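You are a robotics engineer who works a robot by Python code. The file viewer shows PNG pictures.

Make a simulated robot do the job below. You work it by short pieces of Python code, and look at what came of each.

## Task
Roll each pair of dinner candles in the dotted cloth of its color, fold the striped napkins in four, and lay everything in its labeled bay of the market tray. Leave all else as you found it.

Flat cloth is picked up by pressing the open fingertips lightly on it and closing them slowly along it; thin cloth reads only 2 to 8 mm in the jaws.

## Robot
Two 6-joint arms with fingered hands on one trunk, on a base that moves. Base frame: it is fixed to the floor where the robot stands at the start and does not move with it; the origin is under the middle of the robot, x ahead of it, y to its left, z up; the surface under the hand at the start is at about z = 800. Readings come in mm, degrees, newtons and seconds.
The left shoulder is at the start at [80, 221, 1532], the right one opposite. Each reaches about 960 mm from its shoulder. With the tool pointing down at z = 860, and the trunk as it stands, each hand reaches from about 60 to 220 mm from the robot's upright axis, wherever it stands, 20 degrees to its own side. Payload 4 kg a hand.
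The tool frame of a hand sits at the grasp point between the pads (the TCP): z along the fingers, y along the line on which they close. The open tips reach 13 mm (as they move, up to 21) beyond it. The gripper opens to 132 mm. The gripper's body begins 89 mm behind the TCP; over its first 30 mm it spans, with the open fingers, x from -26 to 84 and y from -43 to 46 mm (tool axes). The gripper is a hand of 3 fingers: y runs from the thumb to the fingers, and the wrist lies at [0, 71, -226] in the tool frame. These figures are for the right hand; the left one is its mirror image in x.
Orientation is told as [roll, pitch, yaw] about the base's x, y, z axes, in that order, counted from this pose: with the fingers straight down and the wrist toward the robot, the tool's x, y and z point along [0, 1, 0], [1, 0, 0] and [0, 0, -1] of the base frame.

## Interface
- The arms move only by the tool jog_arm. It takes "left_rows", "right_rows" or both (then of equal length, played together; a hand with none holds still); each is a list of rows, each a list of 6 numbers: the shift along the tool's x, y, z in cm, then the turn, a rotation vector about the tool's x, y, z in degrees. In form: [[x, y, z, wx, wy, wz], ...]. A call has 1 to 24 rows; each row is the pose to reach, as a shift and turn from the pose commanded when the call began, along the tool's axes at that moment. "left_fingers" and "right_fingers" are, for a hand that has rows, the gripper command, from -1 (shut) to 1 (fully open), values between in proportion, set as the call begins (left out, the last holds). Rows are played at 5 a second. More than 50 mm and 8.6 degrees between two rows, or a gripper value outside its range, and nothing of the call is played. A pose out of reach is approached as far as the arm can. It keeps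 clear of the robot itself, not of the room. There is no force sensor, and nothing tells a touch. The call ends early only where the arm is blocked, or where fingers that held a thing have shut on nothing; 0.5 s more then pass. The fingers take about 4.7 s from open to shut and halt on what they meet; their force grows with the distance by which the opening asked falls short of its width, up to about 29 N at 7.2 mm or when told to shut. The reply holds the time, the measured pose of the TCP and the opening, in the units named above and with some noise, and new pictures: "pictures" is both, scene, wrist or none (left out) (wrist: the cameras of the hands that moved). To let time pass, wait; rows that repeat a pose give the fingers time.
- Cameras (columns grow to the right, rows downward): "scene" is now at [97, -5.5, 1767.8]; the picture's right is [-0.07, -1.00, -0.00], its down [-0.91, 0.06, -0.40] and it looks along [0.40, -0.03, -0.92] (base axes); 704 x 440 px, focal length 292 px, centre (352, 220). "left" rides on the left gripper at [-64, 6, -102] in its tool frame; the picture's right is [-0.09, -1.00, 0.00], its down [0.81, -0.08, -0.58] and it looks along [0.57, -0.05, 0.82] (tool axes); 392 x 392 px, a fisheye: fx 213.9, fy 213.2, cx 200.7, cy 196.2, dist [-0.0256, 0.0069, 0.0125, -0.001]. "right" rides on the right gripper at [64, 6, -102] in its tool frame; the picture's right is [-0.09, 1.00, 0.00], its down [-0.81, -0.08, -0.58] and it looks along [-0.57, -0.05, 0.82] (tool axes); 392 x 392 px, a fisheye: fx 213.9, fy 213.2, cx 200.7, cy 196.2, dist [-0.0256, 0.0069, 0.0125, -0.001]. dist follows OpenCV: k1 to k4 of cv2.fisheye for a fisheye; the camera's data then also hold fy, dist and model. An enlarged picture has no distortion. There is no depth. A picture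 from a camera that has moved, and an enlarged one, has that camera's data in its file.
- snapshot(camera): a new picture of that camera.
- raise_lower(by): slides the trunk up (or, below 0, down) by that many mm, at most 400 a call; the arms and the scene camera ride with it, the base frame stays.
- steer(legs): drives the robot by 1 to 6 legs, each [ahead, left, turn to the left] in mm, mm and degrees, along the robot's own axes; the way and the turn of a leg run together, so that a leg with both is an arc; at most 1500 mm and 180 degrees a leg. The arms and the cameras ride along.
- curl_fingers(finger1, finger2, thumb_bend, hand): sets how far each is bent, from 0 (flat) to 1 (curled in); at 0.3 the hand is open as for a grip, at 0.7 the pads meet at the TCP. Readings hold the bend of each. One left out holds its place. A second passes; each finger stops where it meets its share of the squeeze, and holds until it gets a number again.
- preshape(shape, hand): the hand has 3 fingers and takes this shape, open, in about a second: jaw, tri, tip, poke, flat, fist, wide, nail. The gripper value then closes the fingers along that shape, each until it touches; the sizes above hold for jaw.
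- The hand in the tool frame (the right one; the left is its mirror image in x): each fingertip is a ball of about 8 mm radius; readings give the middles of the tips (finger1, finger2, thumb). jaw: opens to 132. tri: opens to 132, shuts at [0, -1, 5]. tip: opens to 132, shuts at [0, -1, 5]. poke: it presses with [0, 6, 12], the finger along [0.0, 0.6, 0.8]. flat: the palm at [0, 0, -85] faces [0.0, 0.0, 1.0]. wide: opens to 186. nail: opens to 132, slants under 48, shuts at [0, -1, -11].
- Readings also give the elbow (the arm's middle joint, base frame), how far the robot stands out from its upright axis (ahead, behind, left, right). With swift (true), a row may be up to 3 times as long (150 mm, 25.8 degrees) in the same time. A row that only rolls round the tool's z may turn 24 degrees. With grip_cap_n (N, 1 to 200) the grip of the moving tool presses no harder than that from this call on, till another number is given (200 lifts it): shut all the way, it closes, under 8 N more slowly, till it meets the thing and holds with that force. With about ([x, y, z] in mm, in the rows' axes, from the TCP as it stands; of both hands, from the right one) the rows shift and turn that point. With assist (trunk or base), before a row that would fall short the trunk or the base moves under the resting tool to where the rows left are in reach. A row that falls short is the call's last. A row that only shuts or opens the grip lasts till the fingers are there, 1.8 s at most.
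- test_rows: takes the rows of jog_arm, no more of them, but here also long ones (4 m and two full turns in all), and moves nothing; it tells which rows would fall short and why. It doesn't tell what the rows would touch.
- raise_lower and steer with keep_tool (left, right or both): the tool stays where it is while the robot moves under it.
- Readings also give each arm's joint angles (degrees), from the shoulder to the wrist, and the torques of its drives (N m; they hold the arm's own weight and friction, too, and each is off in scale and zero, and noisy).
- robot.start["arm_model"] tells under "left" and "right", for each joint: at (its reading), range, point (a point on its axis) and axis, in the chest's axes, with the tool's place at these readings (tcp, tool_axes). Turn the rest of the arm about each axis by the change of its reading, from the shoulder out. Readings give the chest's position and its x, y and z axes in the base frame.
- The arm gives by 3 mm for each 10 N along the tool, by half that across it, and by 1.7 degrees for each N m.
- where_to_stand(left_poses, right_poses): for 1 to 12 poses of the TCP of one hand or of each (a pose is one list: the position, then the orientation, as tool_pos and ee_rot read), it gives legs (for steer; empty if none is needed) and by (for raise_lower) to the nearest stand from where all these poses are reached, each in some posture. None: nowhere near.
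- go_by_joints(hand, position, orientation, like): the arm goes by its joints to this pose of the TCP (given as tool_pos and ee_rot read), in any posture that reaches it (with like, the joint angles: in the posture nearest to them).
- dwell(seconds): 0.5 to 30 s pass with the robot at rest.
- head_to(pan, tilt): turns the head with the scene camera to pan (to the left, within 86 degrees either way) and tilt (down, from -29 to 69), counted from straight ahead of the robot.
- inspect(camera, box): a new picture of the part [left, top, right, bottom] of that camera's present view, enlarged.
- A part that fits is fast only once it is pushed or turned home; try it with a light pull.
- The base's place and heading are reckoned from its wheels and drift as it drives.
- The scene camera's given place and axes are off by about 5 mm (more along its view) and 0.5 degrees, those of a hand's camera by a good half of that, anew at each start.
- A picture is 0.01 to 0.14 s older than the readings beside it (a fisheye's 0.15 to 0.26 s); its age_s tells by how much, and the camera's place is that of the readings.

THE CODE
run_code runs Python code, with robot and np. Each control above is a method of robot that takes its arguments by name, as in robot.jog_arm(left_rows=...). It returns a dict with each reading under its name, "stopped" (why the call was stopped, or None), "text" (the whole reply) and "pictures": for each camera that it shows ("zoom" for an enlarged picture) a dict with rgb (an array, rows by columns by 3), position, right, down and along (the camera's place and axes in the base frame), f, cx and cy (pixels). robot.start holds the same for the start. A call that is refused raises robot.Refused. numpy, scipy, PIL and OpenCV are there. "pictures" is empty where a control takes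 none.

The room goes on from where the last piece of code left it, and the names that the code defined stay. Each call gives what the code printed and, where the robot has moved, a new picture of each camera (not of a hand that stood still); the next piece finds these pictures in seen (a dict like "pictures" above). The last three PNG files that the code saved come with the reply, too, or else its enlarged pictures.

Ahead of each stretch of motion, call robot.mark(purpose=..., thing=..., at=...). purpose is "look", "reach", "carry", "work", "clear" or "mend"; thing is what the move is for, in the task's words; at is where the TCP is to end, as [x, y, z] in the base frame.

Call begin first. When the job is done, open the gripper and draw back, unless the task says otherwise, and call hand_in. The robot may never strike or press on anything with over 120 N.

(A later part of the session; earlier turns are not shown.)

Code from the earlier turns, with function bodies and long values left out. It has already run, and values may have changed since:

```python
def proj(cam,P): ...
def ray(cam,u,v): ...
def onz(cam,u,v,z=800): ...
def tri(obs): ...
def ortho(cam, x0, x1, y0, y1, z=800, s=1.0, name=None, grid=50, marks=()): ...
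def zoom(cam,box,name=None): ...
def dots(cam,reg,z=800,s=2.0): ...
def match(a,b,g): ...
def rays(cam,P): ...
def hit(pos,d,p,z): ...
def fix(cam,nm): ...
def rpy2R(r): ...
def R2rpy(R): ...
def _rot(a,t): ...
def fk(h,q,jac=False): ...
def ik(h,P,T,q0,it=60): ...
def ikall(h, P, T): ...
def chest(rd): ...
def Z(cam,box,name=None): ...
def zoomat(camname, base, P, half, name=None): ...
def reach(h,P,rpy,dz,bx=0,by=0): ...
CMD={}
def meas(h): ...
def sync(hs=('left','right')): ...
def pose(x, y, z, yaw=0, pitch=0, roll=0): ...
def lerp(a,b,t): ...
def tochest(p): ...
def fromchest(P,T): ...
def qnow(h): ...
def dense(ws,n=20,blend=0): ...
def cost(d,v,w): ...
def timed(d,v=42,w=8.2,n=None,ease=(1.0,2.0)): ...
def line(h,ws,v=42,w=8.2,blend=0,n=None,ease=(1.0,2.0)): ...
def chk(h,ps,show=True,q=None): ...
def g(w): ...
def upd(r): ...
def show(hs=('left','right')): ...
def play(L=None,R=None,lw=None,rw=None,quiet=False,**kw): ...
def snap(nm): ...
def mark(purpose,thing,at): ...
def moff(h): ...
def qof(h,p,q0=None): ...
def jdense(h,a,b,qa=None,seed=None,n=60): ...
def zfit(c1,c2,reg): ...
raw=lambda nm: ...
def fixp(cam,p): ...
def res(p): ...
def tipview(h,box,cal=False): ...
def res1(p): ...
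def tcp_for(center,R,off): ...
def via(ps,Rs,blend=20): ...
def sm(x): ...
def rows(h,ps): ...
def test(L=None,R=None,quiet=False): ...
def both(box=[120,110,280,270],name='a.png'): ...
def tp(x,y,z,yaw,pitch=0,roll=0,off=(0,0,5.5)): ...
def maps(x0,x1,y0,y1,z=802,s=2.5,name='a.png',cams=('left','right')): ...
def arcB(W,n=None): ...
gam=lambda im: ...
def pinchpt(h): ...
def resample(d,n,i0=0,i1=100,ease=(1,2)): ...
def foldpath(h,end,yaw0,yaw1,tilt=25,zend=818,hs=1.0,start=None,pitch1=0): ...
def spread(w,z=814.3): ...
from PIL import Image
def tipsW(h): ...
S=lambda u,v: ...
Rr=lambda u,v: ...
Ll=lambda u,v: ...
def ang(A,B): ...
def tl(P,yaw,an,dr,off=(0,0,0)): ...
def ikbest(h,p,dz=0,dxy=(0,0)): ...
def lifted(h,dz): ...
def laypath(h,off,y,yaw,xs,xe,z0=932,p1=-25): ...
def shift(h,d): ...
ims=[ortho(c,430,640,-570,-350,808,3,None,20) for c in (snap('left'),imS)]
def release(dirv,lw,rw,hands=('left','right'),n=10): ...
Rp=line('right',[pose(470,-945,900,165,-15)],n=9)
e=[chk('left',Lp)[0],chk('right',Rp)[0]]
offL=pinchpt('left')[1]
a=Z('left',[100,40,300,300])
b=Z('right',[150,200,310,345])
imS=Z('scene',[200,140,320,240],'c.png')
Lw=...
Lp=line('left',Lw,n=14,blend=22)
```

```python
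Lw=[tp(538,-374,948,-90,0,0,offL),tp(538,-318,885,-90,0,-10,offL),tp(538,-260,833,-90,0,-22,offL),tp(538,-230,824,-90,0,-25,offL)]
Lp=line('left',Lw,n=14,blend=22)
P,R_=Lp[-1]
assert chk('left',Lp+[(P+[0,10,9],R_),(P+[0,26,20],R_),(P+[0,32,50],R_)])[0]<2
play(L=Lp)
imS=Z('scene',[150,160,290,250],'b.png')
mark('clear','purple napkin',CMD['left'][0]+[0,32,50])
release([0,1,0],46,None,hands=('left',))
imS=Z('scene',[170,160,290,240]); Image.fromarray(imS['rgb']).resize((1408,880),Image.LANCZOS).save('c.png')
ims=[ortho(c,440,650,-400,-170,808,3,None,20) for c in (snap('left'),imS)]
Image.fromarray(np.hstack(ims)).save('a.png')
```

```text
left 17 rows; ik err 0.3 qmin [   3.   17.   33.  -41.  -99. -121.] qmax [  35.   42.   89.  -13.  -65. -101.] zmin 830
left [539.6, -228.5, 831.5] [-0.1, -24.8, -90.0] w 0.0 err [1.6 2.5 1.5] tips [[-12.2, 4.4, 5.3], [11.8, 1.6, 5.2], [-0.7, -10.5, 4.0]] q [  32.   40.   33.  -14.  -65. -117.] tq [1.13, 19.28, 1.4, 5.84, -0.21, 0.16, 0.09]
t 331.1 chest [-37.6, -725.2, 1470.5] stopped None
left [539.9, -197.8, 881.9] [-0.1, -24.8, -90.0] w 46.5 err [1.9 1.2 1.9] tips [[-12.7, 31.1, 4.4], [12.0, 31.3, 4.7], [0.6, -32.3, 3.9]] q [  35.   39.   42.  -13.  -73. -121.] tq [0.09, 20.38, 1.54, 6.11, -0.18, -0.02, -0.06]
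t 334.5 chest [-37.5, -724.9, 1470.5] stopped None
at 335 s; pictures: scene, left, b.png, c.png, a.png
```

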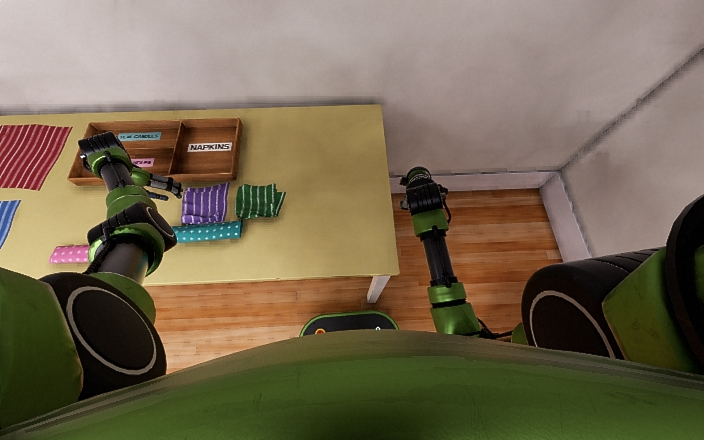

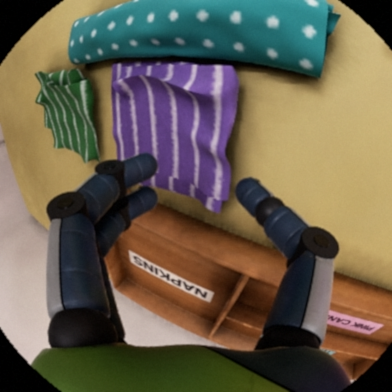

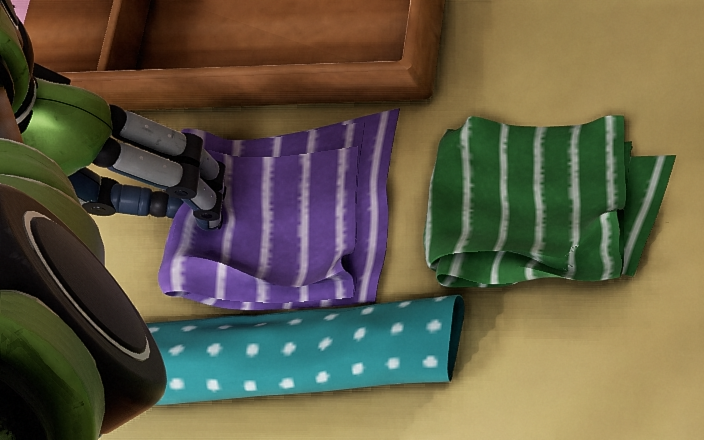

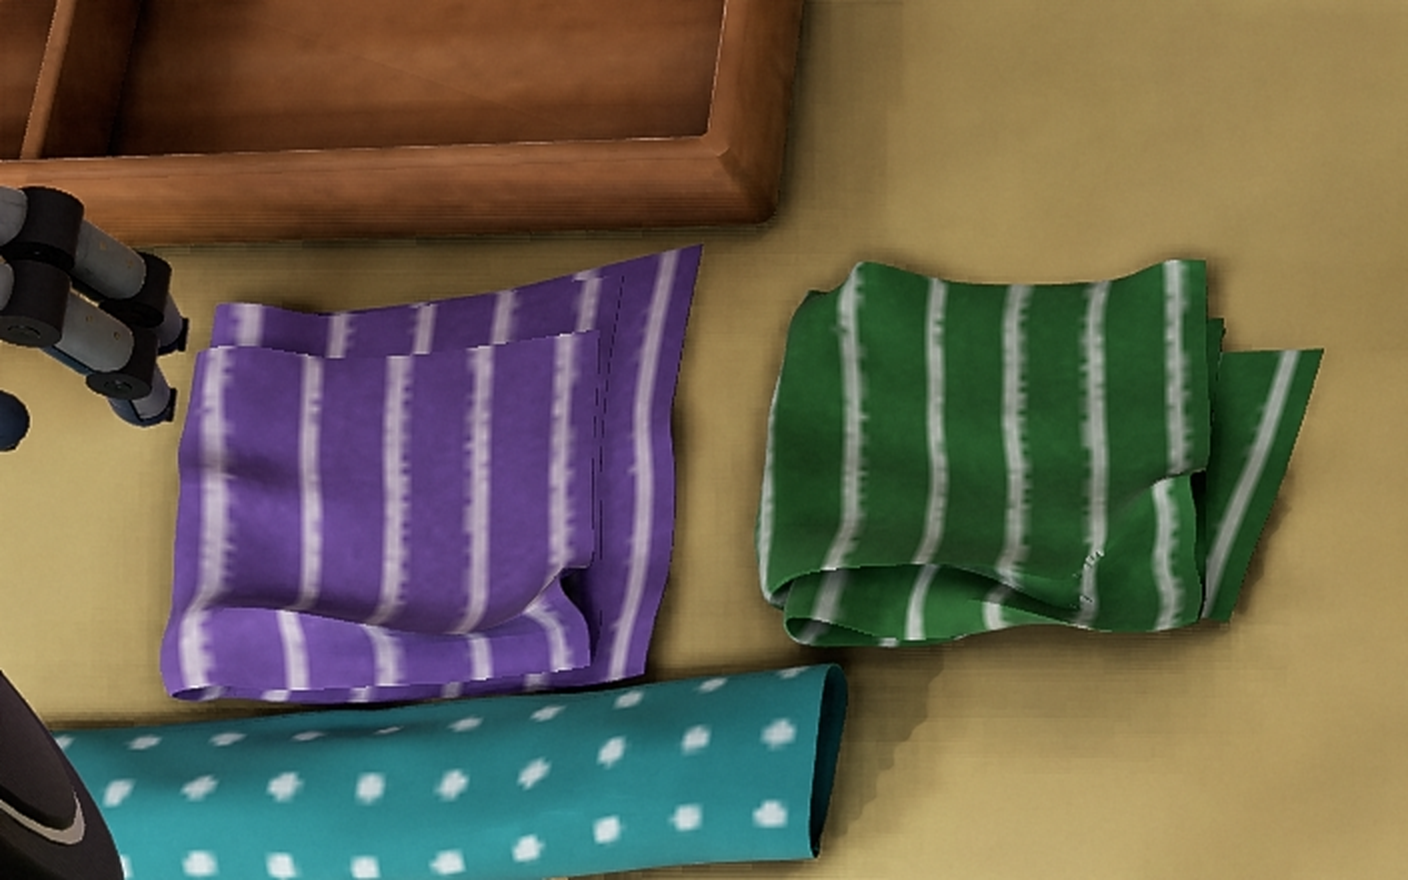

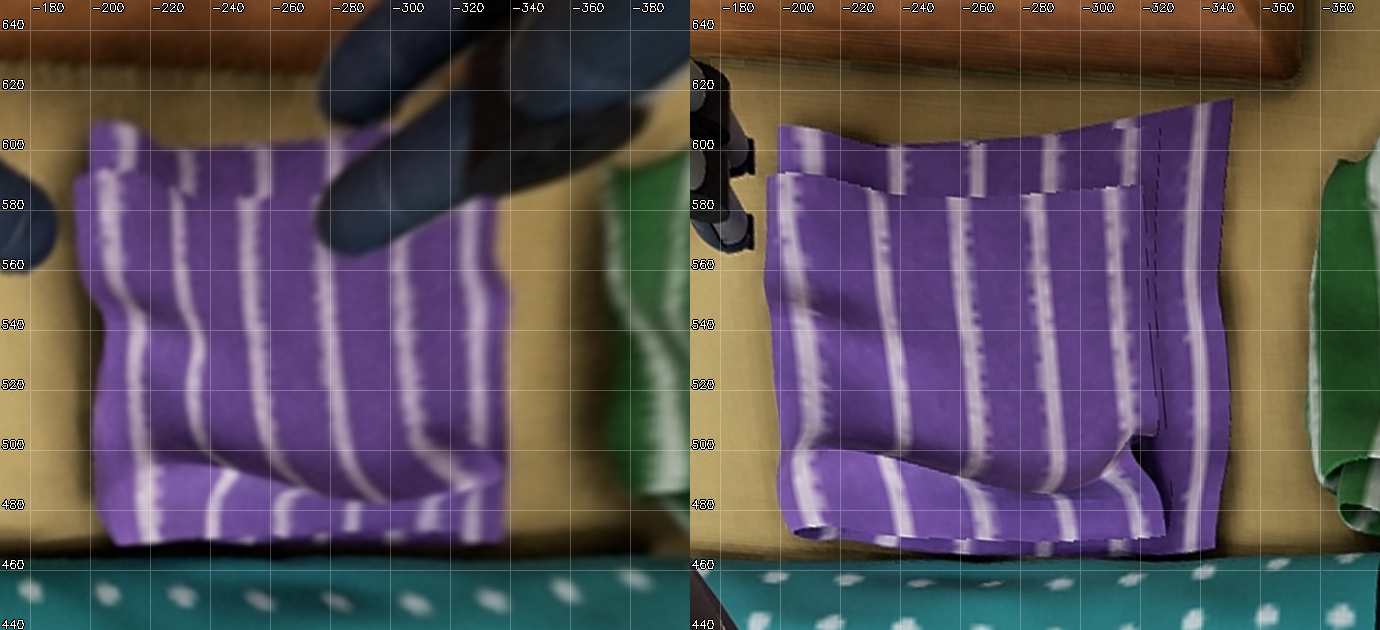

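```python
Lp=line('left',[pose(500,-420,915,-135,-5),pose(432,-612,905,-180)],blend=60); n=len(Lp)
Rp=line('right',[pose(432,-818,905,180)],n=n)
e=[chk('left',Lp)[0],chk('right',Rp)[0]]; assert max(e)<2
mark('reach','blue napkin',[480,620,813])
play(L=Lp,R=Rp,lw=46,rw=46)
r=robot.steer(legs=[[28,1233,0]]); upd(r); sync(); show(); print(r['text'][:1500])
imS=Z('scene',[270,90,440,290])
Image.fromarray(ortho(imS,300,1000,260,700,802,1.6,None,20)).save('a.png')
maps(310,660,340,700,z=802,s=2.0,name='b.png')
```

```text
left 14 rows; ik err 0.2 qmin [ -18.   -7.   52.  -26.  -77. -160.] qmax [  33.   34.  110.  -13.  -65. -124.] zmin 883
right 14 rows; ik err 0.2 qmin [ -22.  -11.  108.  -18.  -66. -157.] qmax [  -5.   -5.  110.  -15.  -46. -154.] zmin 900
left [431.7, -610.5, 905.7] [0.0, 0.2, 179.7] w 46.5 err [-0.3  1.5  0.7] tips [[-12.7, 31.1, 4.4], [12.0, 31.3, 4.7], [0.6, -32.3, 3.9]] q [ -18.   -7.  110.  -13.  -64. -161.] tq [1.22, 6.84, 0.52, 6.4, -0.14, 0.75, -0.1]
right [430.8, -818.1, 905.7] [-0.1, 0.3, 179.8] w 46.5 err [-1.2 -0.1  0.7] tips [[12.2, 30.6, 4.6], [-12.7, 30.8, 5.2], [0.3, -31.5, 3.8]] q [ -23.   -5.  108.  -16.  -65. -156.] tq [0.96, 8.49, -0.24, 5.56, -0.35, 0.53, 0.07]
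t 338.5 chest [-38.6, -726.2, 1470.5] stopped None
left [464.9, 635.3, 905.4] [0.1, 0.2, -179.6] w 46.5 err [0. 0. 0.] tips [[-12.7, 31.1, 4.4], [12.0, 31.3, 4.7], [0.6, -32.3, 3.9]] q [ -18.   -7.  110.  -13.  -64. -161.] tq [0.34, 6.93, 0.94, 7.52, -0.21, 0.61, 0.0]
right [466.7, 427.5, 905.5] [0.0, 0.3, -179.5] w 46.5 err [0. 0. 0.] tips [[12.2, 30.6, 4.6], [-12.7, 30.8, 5.2], [0.3, -31.5, 3.8]] q [ -23.   -5.  108.  -16.  -65. -156.] tq [0.71, 8.39, -0.32, 5.68, -0.39, 0.45, 0.09]
t 344.8 chest [-3.9, 514.7, 1470.5] stopped None
clock: 344.8
left_tool_pos: [464.9, 635.3, 905.4]
left_ee_rot: [0.1, 0.2, -179.6]
left_gripper_width: 46.5
left_shape: jaw
left_bend: [0.56, 0.56, 0.56]
left_fingertips: [[-12.7, 31.1, 4.4], [12.0, 31.3, 4.7], [0.6, -32.3, 3.9]]
left_joint angles: [-17.5, -7.0, 0.0, 109.7, -12.6, -64.3, -160.7]
left_joint torques: [0.34, 6.93, 0.94, 7.52, -0.21, 0.61, 0.0]
left_elbow: [65.0, 736.0, 1094.0]
right_tool_pos: [466.7, 427.5, 905.5]
right_ee_rot: [0.0, 0.3, -179.5]
right_gripper_width: 46.5
right_shape: jaw
right_bend: [0.56, 0.56, 0.56]
right_fingertips: [[12.2, 30.6, 4.6], [-12.7, 30.8, 5.2], [0.3, -31.5, 3.8]]
right_joint angles: [-22.6, -5.2, 0.0, 107.9, -15.7, -65.2, -155.9]
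right_joint torques: [0.71, 8.39, -0.32, 5.68, -0.39, 0.45, 0.09]
right_elbow: [77.0, 293.0, 1094.0]
trunk travel left (down, up): [-723.0, 117.0]
robot x, y, heading: [-5.0, 514.1, -0.0]
stands out: [540.0, 290.0, 310.0, 310.0]
chest position: [-3.9, 514.7, 1470.5]
chest axes: [[1.0, 0.0021, -0.0016], [-0.0021, 1.0, -0.0015], [0.0016, 0.0015, 1.0]]
head pan, tilt: [-3.9, 66.3]
at 345 s; pictures: scene, right, left, a.png, b.png
```

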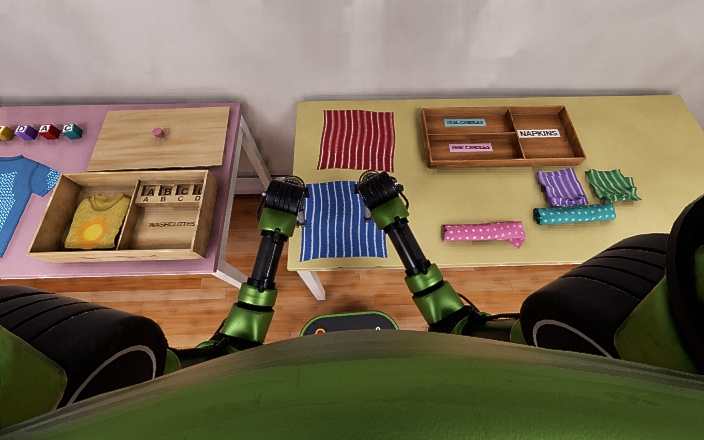

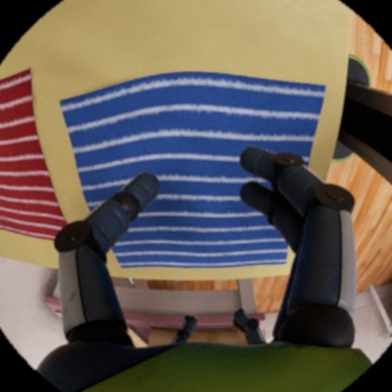

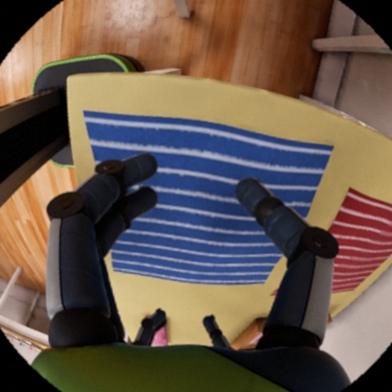

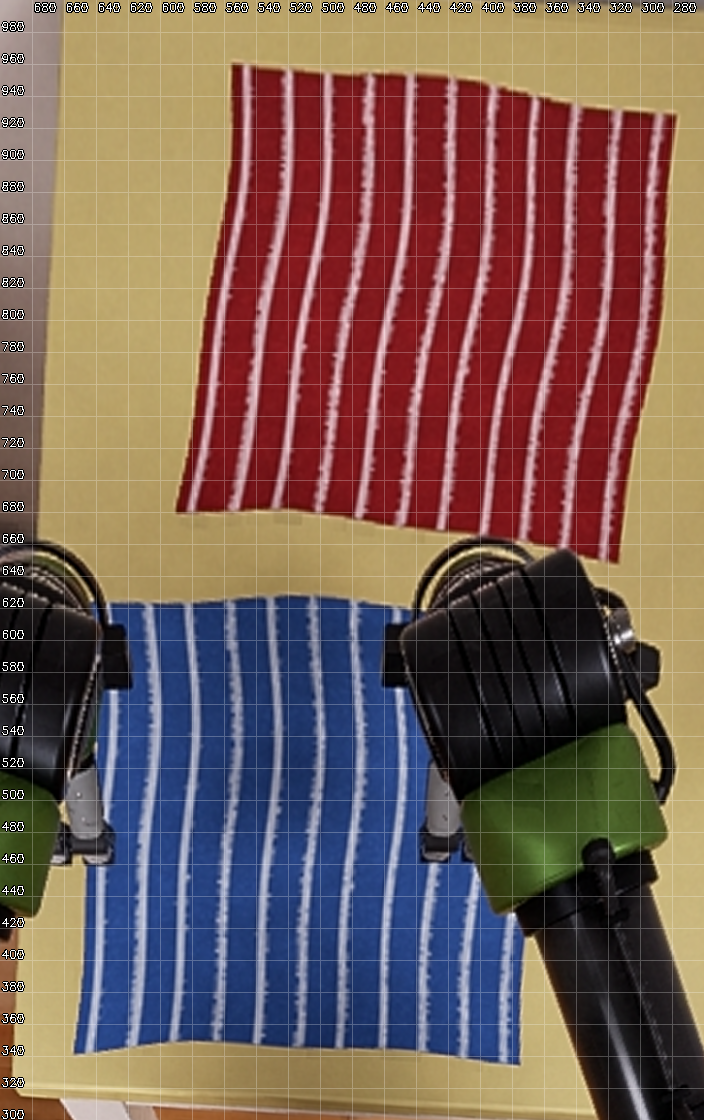

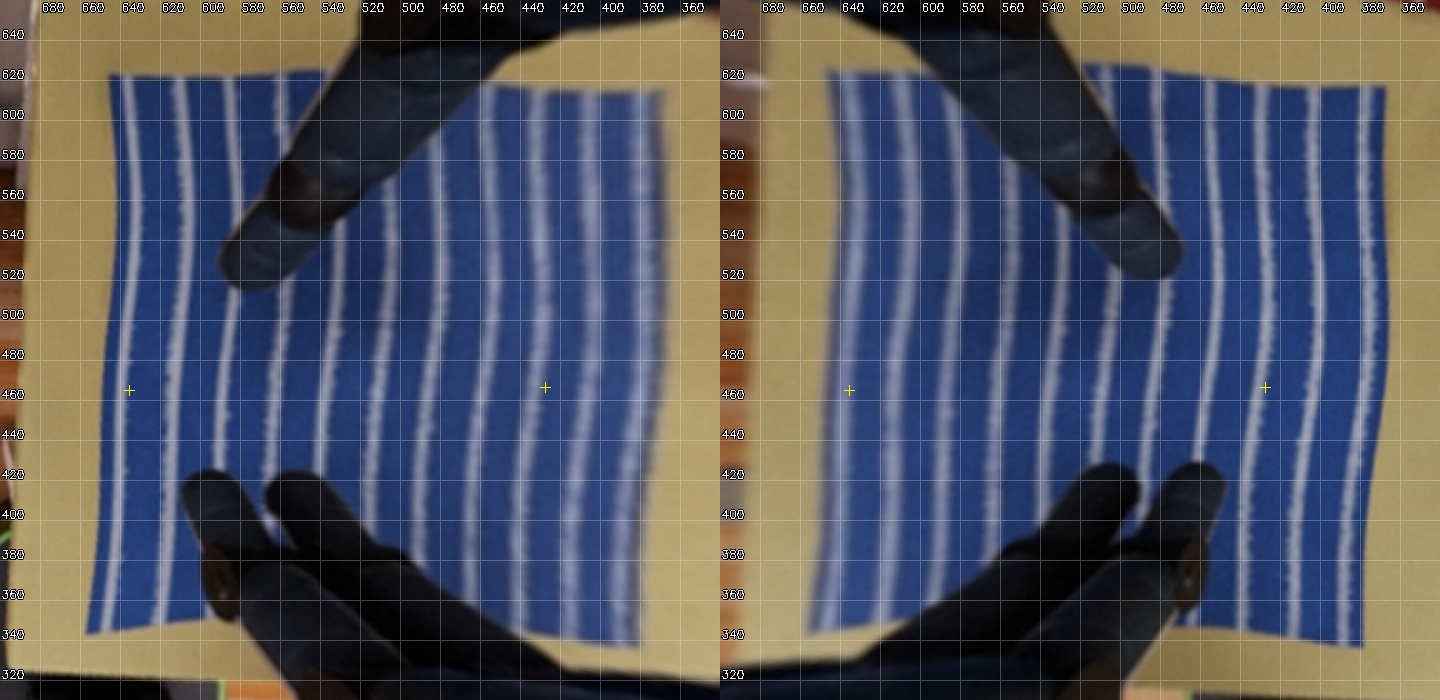

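```python
Lp=line('left',[pose(484,611,842,-181),pose(484,611,812.8,-181)],n=8,blend=14); Rp=line('right',[pose(478,403,842,179),pose(478,403,812.8,179)],n=8,blend=14)
e=[chk('left',Lp)[0],chk('right',Rp)[0]]; assert max(e)<2
mark('reach','blue napkin',Lp[-1][0])
play(L=Lp,R=Rp)
mark('work','blue napkin',Lp[-1][0])
play(L=[Lp[-1]]*2,R=[Rp[-1]]*2,lw=0,rw=0,grip_cap_n=12)
both([70,60,330,320],'b.png')
imS=Z('scene',[280,160,410,280],'c.png')
```

```text
left 8 rows; ik err 0.2 qmin [ -20.   -7.   90.  -16.  -64. -160.] qmax [ -18.   -3.  108.  -13.  -50. -155.] zmin 813
right 8 rows; ik err 0.2 qmin [ -22.   -5.   92.  -16.  -64. -156.] qmax [ -18.   -4.  107.  -15.  -50. -154.] zmin 813
left [483.3, 609.3, 814.9] [-0.1, -0.1, 179.2] w 46.7 err [-0.7 -1.7  2.1] tips [[-12.7, 31.1, 4.4], [12.0, 31.3, 4.7], [0.6, -32.3, 3.9]] q [ -20.   -3.   90.  -16.  -50. -155.] tq [0.21, 8.43, 1.82, 5.31, -0.02, 0.62, -0.12]
right [478.1, 401.5, 815.1] [-0.1, 0.2, 179.1] w 46.8 err [ 0.1 -1.5  2.3] tips [[12.2, 30.6, 4.6], [-12.7, 30.8, 5.2], [0.3, -31.5, 3.8]] q [ -18.   -4.   92.  -16.  -50. -154.] tq [1.0, 7.63, -0.26, 3.97, 0.0, 0.21, 0.13]
t 346.8 chest [-5.3, 512.2, 1470.7] stopped None
left [484.4, 608.8, 815.7] [0.0, 0.0, 179.3] w 0.0 err [ 0.4 -2.2  2.9] tips [[-11.7, 7.7, 6.4], [12.1, 5.8, 6.6], [0.4, -9.1, 4.3]] q [ -20.   -2.   90.  -16.  -50. -155.] tq [1.05, 6.76, 1.43, 5.39, -0.35, 0.34, -0.14]
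right [478.8, 402.0, 815.6] [-0.2, 0.3, 179.1] w 0.0 err [ 0.8 -1.   2.8] tips [[11.7, 6.5, 6.0], [-11.8, 9.5, 7.0], [1.0, -7.2, 4.8]] q [ -18.   -4.   92.  -16.  -50. -154.] tq [1.08, 6.72, -0.15, 3.67, -0.42, -0.17, -0.02]
t 350.2 chest [-5.4, 512.1, 1470.5] stopped None
at 350 s; pictures: scene, right, left, b.png, c.png
```

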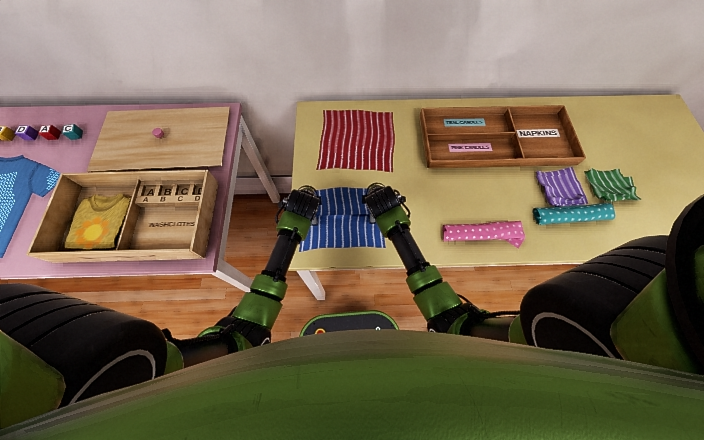

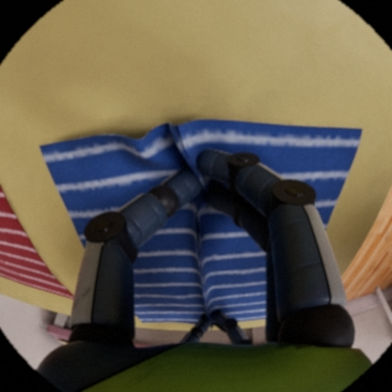

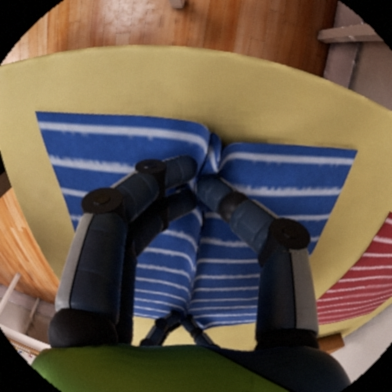

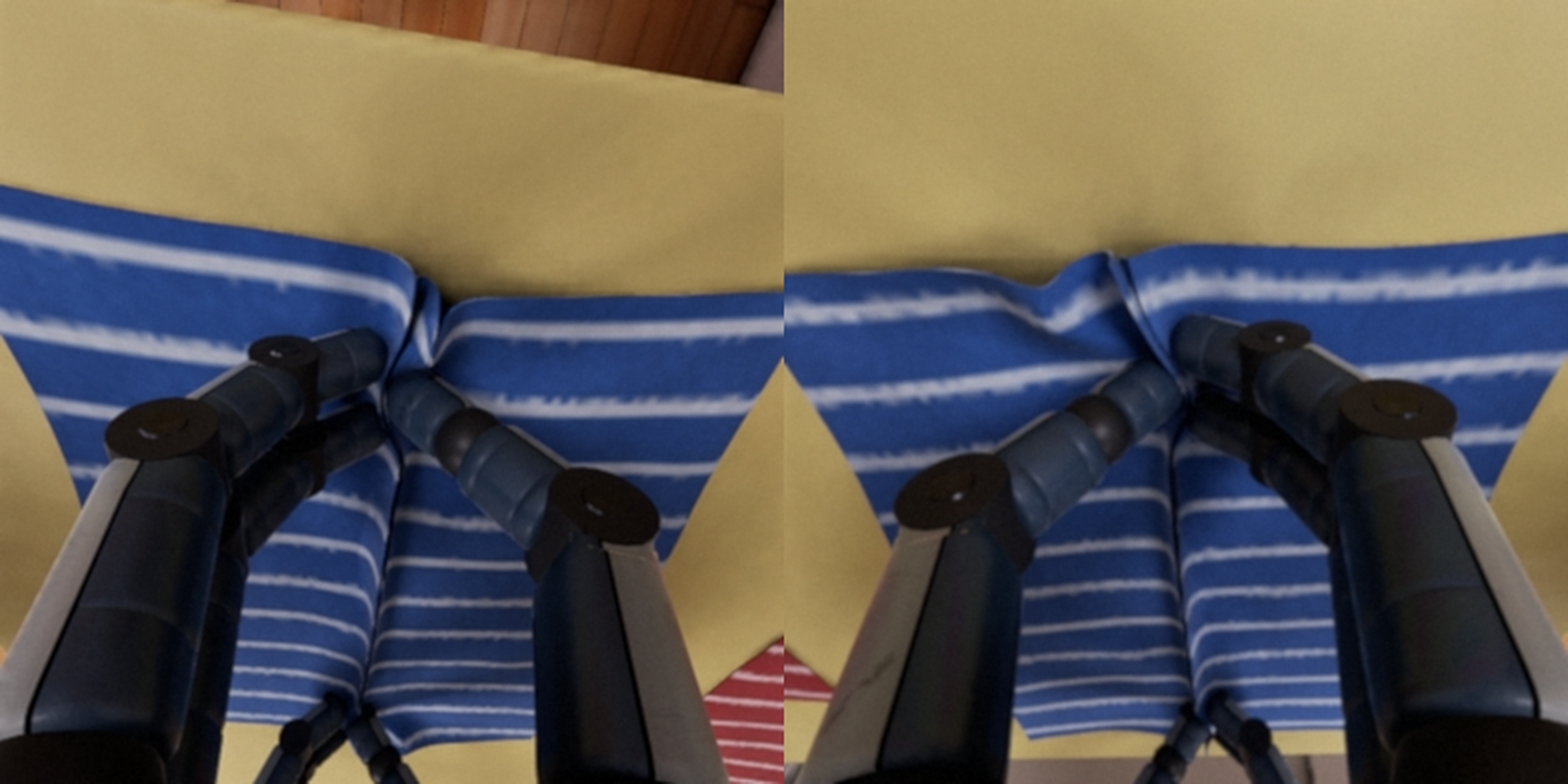

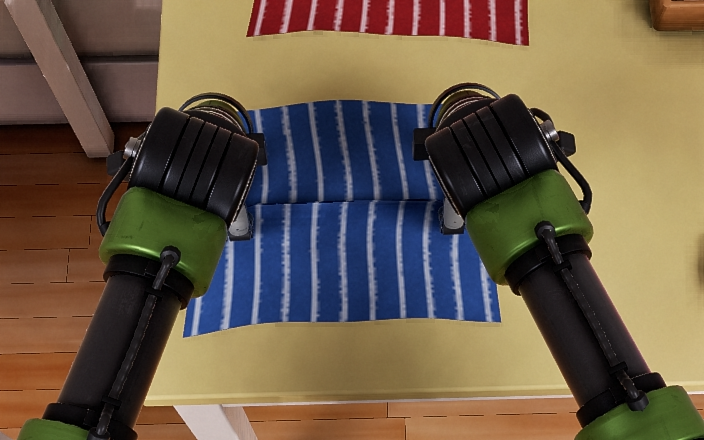

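```python
offL=pinchpt('left')[1]; offR=pinchpt('right')[1]
Lw=laypath('left',offL,595,-180,628,484,z0=938,p1=-27); Rw=laypath('right',offR,388,180,628,484,z0=938,p1=-27)
Lp=line('left',[tp(492,608,900,-181,0,0,offL),tp(545,600,942,-180,0,0,offL),Lw[0]],n=11,blend=30)+timed(dense(Lw,blend=22),n=11)
Rp=line('right',[tp(487,401,900,179,0,0,offR),tp(543,393,942,180,0,0,offR),Rw[0]],n=11,blend=30)+timed(dense(Rw,blend=22),n=11)
e=[chk('left',Lp)[0],chk('right',Rp)[0]]; assert max(e)<2
play(L=Lp,R=Rp)
maps(420,660,320,660,z=804,s=2.0,name='b.png')
mark('clear','blue napkin',CMD['left'][0]+[-32,0,50])
release([-1,0,0],46,62)
maps(420,660,320,660,z=804,s=2.0,name='a.png')
imS=Z('scene',[280,150,420,270],'c.png')
```

```text
left 22 rows; ik err 0.2 qmin [ -30.  -13.   83.  -62.  -69. -163.] qmax [ -16.   19.  103.  -11.  -31. -109.] zmin 825
right 22 rows; ik err 0.2 qmin [ -21.  -16.   86.  -57.  -68. -168.] qmax [ -11.   18.  104.   -8.  -24. -117.] zmin 825
left [480.5, 593.0, 826.0] [0.0, 26.9, 179.7] w 0.0 err [-0.2 -2.   0.1] tips [[-12.2, 7.5, 6.7], [12.1, 5.8, 6.6], [0.4, -9.1, 4.3]] q [ -30.  -14.   93.  -63.  -31. -108.] tq [1.24, 4.44, 1.46, 5.94, -0.85, 0.04, -0.1]
right [482.1, 387.0, 826.5] [0.0, 27.1, -179.9] w 0.0 err [ 0.  -1.  -0.1] tips [[11.7, 6.5, 6.0], [-12.4, 8.1, 5.8], [-0.2, -6.0, 4.9]] q [ -22.  -16.   95.  -58.  -24. -116.] tq [1.09, 4.08, -0.26, 5.07, -0.9, -0.07, -0.15]
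t 355.2 chest [-4.6, 512.0, 1470.5] stopped None
left [448.6, 593.4, 876.5] [0.1, 26.9, 179.8] w 45.8 err [-0.1 -1.6  0.6] tips [[-12.2, 30.7, 5.1], [12.5, 31.0, 5.4], [0.0, -32.5, 4.1]] q [ -34.  -19.  106.  -56.  -38. -116.] tq [0.38, 2.64, 1.43, 7.53, -0.44, 0.42, -0.14]
right [449.6, 386.1, 876.6] [0.0, 27.1, -179.9] w 61.4 err [-0.5 -1.9 -0. ] tips [[12.0, 37.9, 5.7], [-12.0, 39.4, 4.0], [0.1, -39.6, 4.0]] q [ -24.  -22.  108.  -50.  -30. -125.] tq [1.03, 3.01, -0.21, 5.82, -0.47, 0.4, 0.0]
t 357.7 chest [-5.2, 512.0, 1470.5] stopped None
at 358 s; pictures: scene, right, left, b.png, a.png, c.png
```

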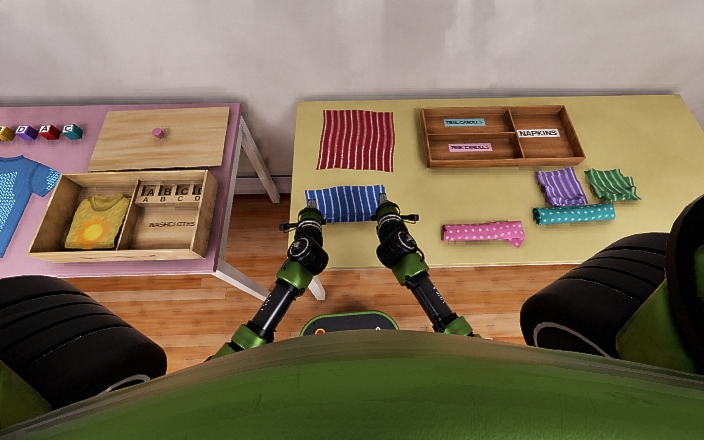

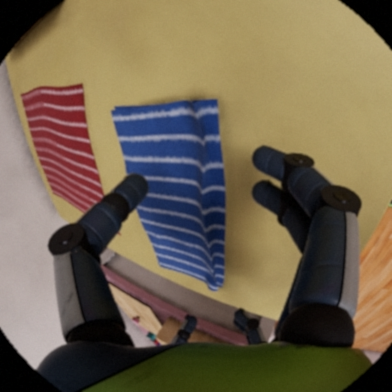

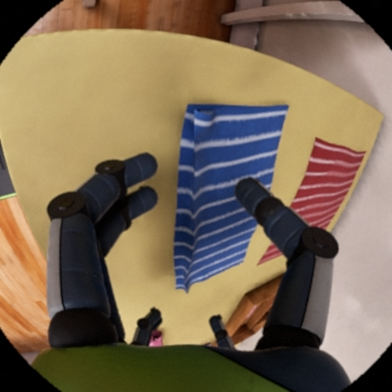

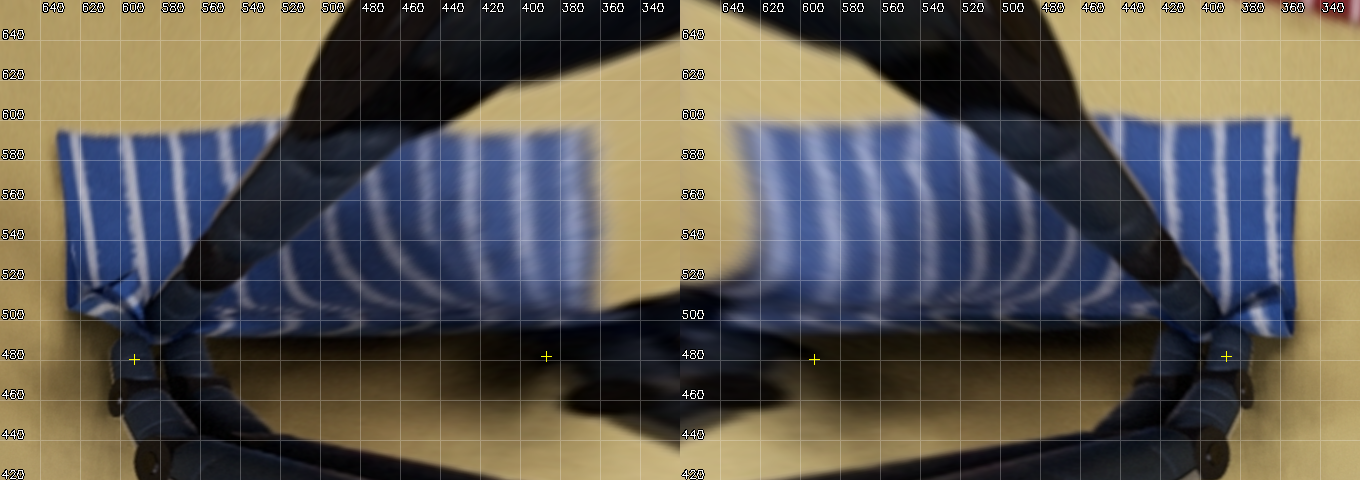

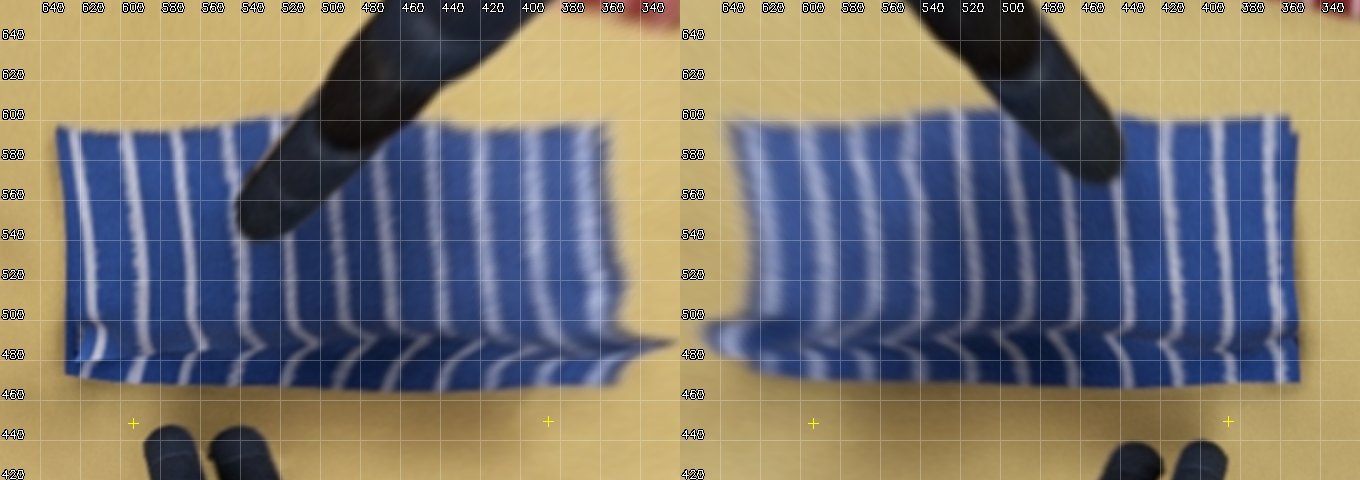

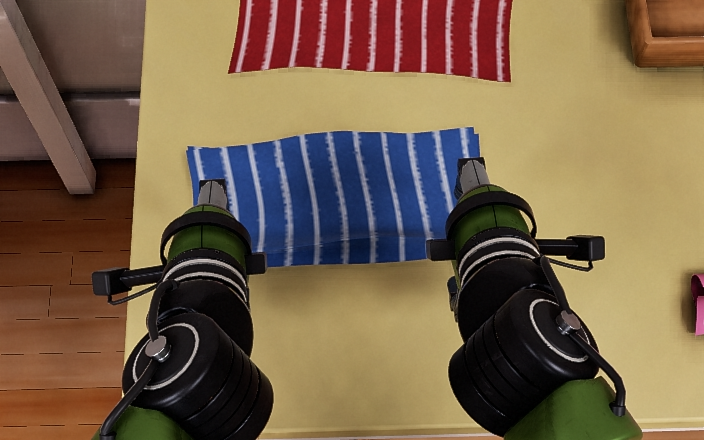

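```python
Rp=line('right',[pose(490,425,872,135,-10),pose(530,491,846,91),pose(530,491,813.0,91)],blend=22)
Lp=line('left',[pose(490,735,900,-166,-12)],n=9)
e=[chk('left',Lp)[0],chk('right',Rp)[0]]; assert max(e)<2
mark('reach','blue napkin',Rp[-1][0])
play(L=Lp,R=Rp,rw=62)
maps(440,640,330,650,z=804,s=2.0,name='a.png')
mark('work','blue napkin',Rp[-1][0])
play(R=[Rp[-1]]*2,rw=0,grip_cap_n=12)
both([70,60,330,320],'b.png')
```

```text
left 9 rows; ik err 0.1 qmin [ -31.  -19.  107.  -52.  -49. -157.] qmax [  -3.  -12.  111.  -15.  -38. -120.] zmin 878
right 14 rows; ik err 0.0 qmin [ -31.  -21.   50.  -50. -102. -122.] qmax [-26.  27. 108. -34. -35. -59.] zmin 813
left [489.7, 733.3, 900.5] [3.1, 11.8, -165.8] w 45.8 err [-0.3 -1.7  0.5] tips [[-12.2, 30.7, 5.1], [12.5, 31.0, 5.4], [0.0, -32.5, 4.1]] q [  -3.  -12.  110.  -15.  -48. -157.] tq [1.03, 5.22, 0.87, 6.7, -0.29, 0.61, -0.06]
right [530.3, 490.1, 815.2] [-0.1, -0.2, 90.8] w 61.4 err [ 0.3 -0.9  2.2] tips [[11.8, 38.0, 5.8], [-11.4, 37.3, 4.7], [0.1, -39.6, 4.0]] q [-30.  26.  51. -34. -98. -59.] tq [1.32, 15.02, -0.3, 3.77, -0.27, 0.36, 0.28]
t 361.1 chest [-4.4, 512.9, 1470.6] stopped None
right [530.9, 490.1, 815.3] [-0.2, -0.1, 90.7] w 1.6 err [ 0.9 -0.9  2.3] tips [[11.6, 8.3, 5.3], [-12.5, 7.0, 4.6], [0.2, -8.8, 4.2]] q [-30.  26.  51. -34. -98. -59.] tq [0.61, 14.79, -0.22, 3.3, -0.17, -0.2, 0.12]
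t 365.3 chest [-4.2, 513.0, 1470.5] stopped None
at 365 s; pictures: scene, right, left, a.png, b.png
```

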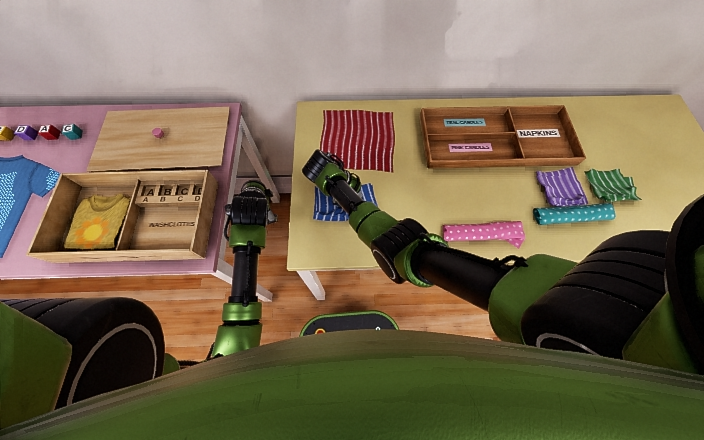

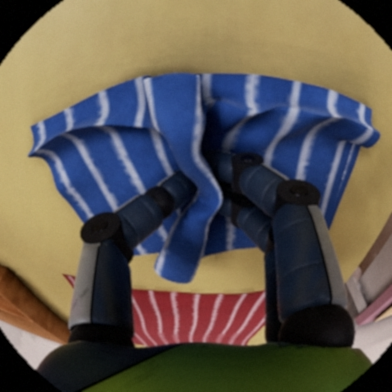

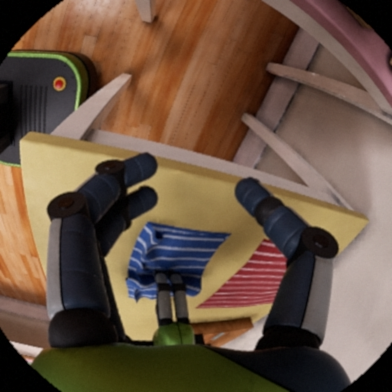

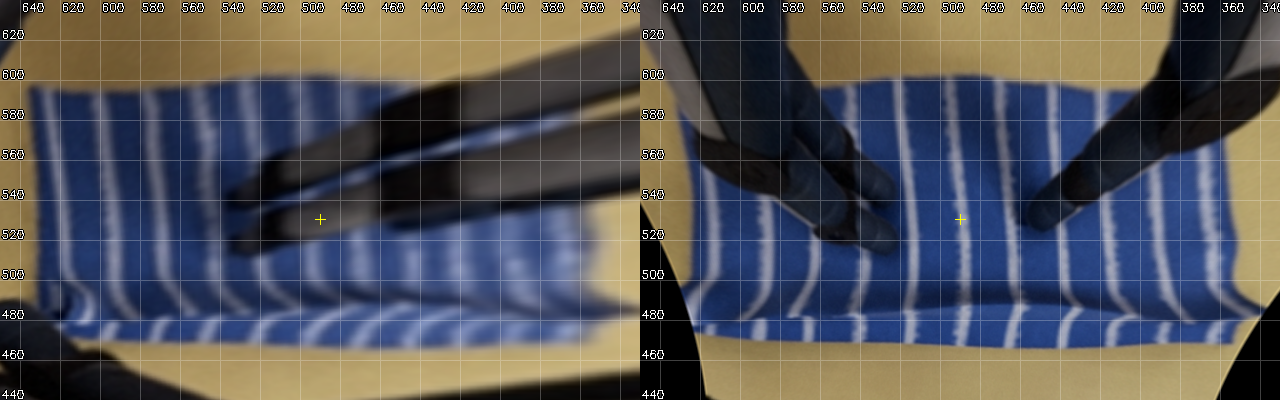

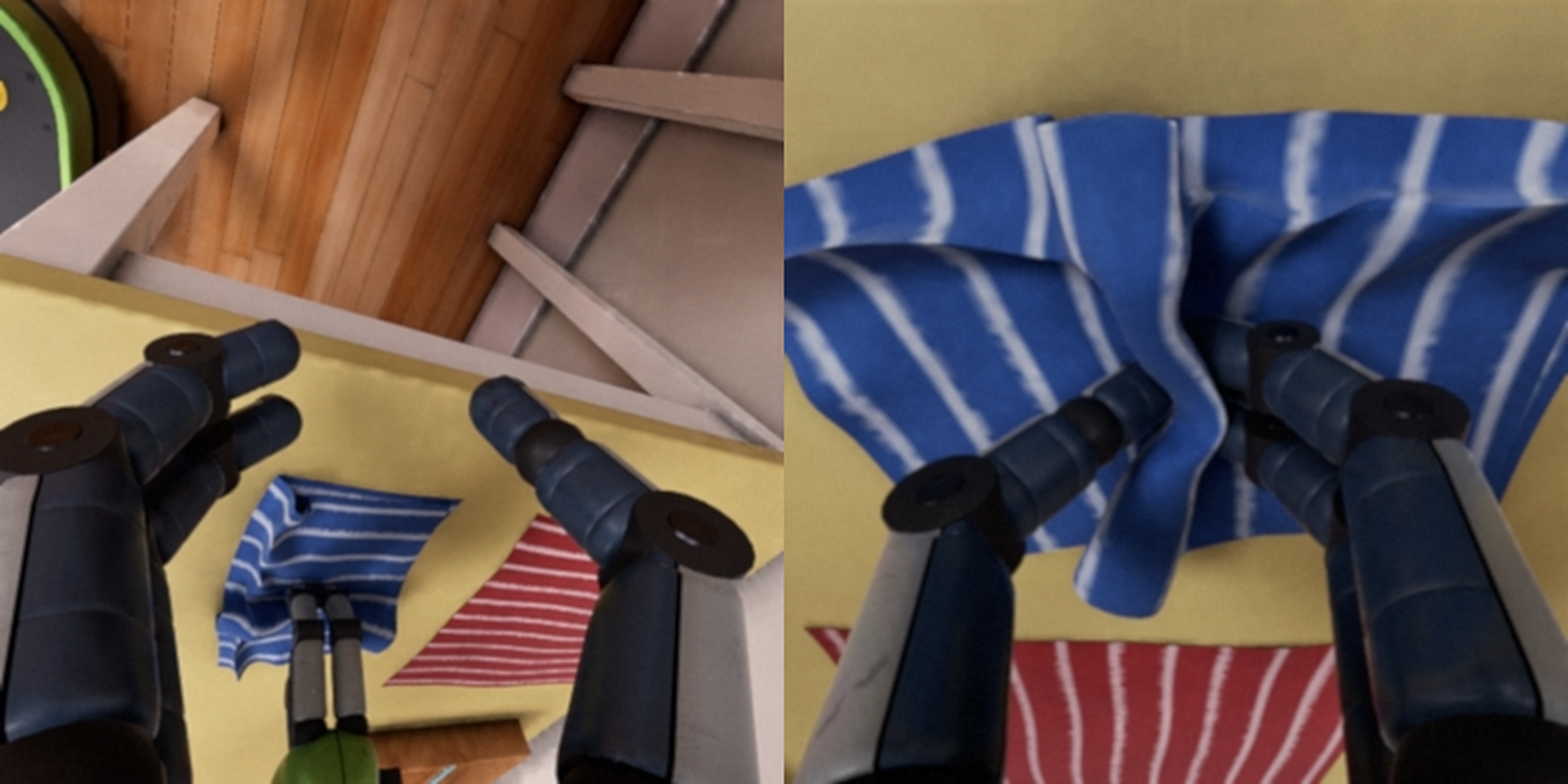

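```python
offR=pinchpt('right')[1]
Rw=[tp(530,486,875,92,-3,0,offR),tp(533,425,938,93,-7,0,offR),tp(535,335,935,90,-2,0,offR),tp(535,275,883,90,0,11,offR),tp(535,215,833,90,0,25,offR),tp(535,183,824,90,0,29,offR)]
Rp=line('right',Rw,n=23,blend=28)
P,R_=Rp[-1]
assert chk('right',Rp+[(P+[0,-32,50],R_)])[0]<2
mark('work','blue napkin',Rp[-1][0])
play(R=Rp)
mark('clear','blue napkin',CMD['right'][0]+[0,-32,50])
release([0,-1,0],None,46,hands=('right',))
imS=Z('scene',[385,160,485,240]); Image.fromarray(imS['rgb']).resize((1408,880),Image.LANCZOS).save('c.png')
ims=[ortho(c,440,650,130,350,808,3,None,20) for c in (snap('right'),imS)]
Image.fromarray(np.hstack(ims)).save('a.png')
```

```text
right 24 rows; ik err 0.2 qmin [ -31.   12.   54.  -42. -110. -113.] qmax [ 23.  26.  91. -10. -82. -60.] zmin 823
right [535.0, 179.1, 828.2] [-0.1, -29.2, 90.2] w 0.8 err [ 0.  -2.  -0.5] tips [[12.9, 7.0, 4.5], [-12.1, 5.9, 4.6], [0.2, -6.6, 2.9]] q [  19.   17.   68.  -10.  -82. -108.] tq [0.69, 15.51, -0.35, 5.36, -0.26, -0.3, 0.15]
t 370.5 chest [-3.5, 511.7, 1470.5] stopped None
right [534.5, 147.1, 877.6] [-0.1, -29.1, 90.2] w 44.7 err [-0.5 -2.  -1.1] tips [[11.6, 30.2, 5.9], [-11.3, 30.5, 5.4], [0.2, -31.9, 4.1]] q [  23.   18.   76.  -10.  -89. -113.] tq [1.04, 16.27, -0.27, 5.3, -0.07, -0.32, 0.01]
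t 373.0 chest [-3.5, 511.4, 1470.5] stopped None
at 373 s; pictures: scene, right, c.png, a.png
```

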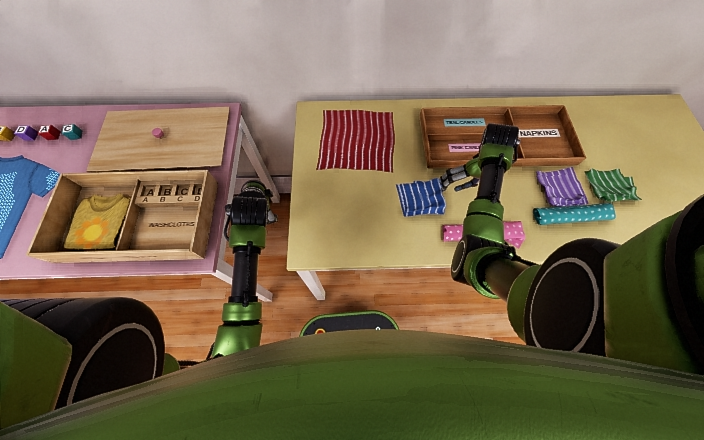

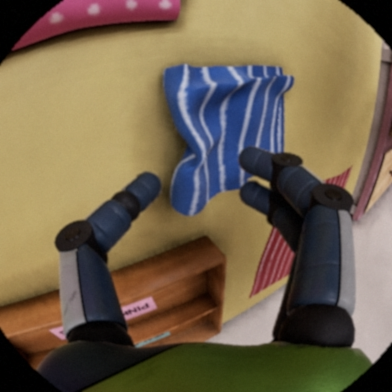

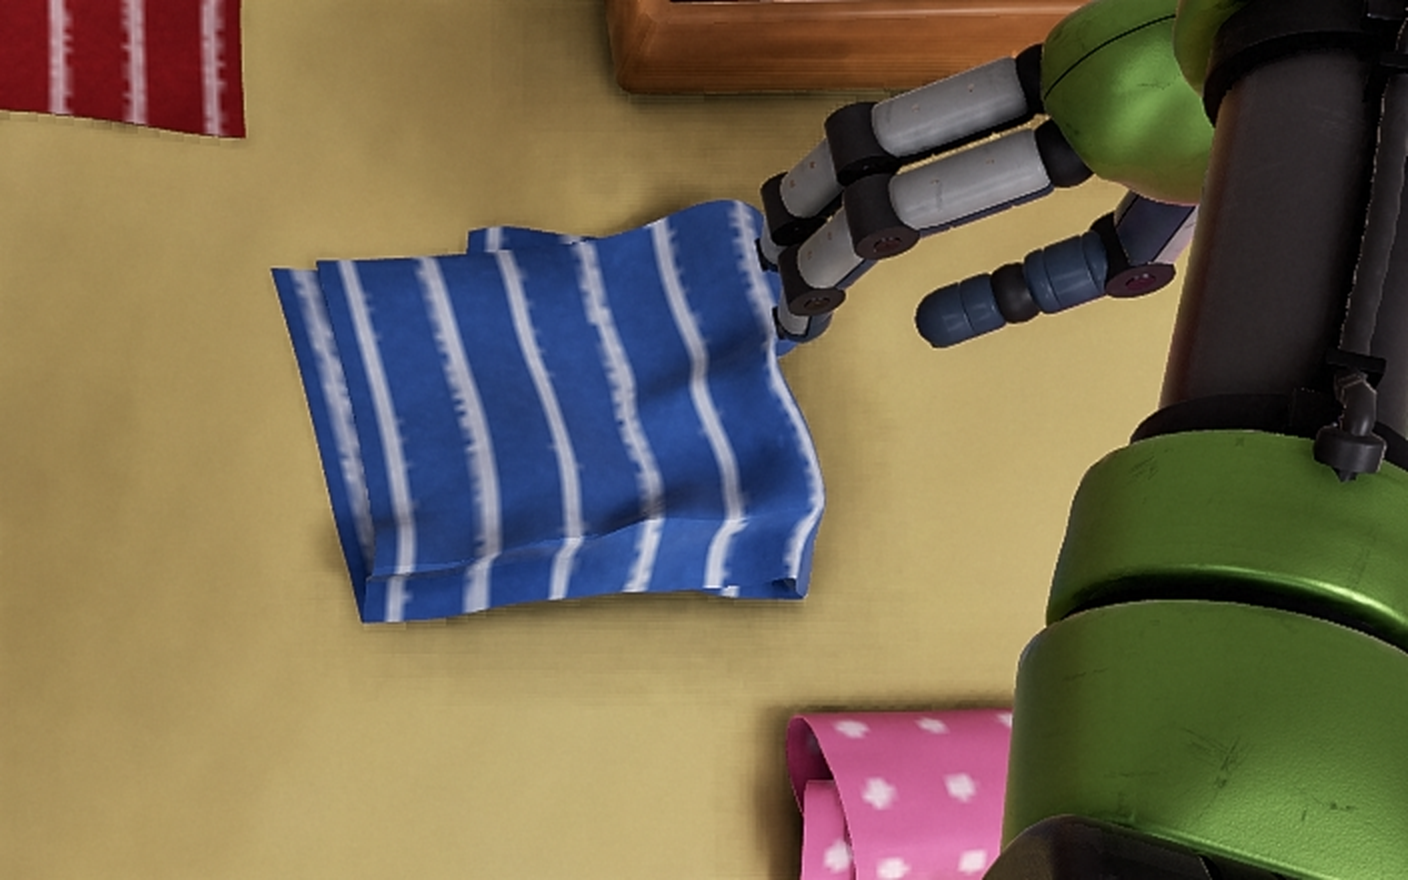

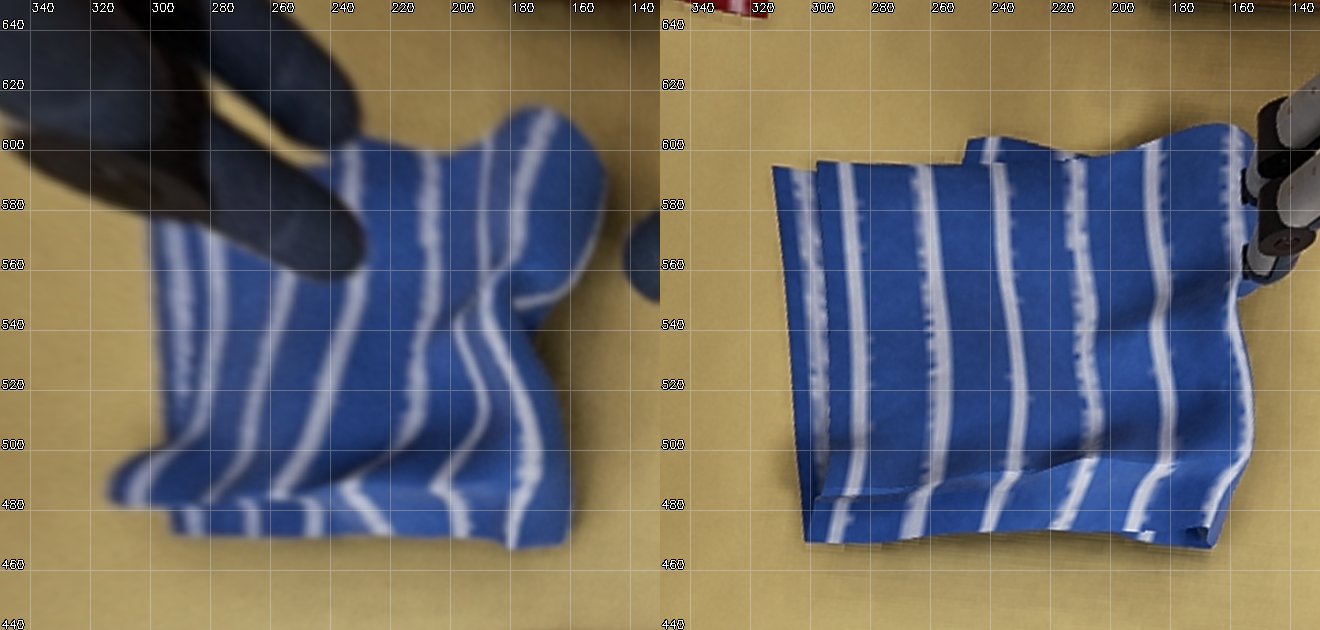

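```python
imR=Z('right',[150,55,305,225]); Image.fromarray(imR['rgb']).resize((980,980),Image.LANCZOS).save('a.png')
imL=Z('left',[110,230,280,345]); Image.fromarray(imL['rgb']).resize((980,980),Image.LANCZOS).save('b.png')
imS=Z('scene',[390,170,455,222]); Image.fromarray(imS['rgb']).resize((1408,880),Image.LANCZOS).save('c.png')
```

```text
at 373 s; pictures: a.png, b.png, c.png
```

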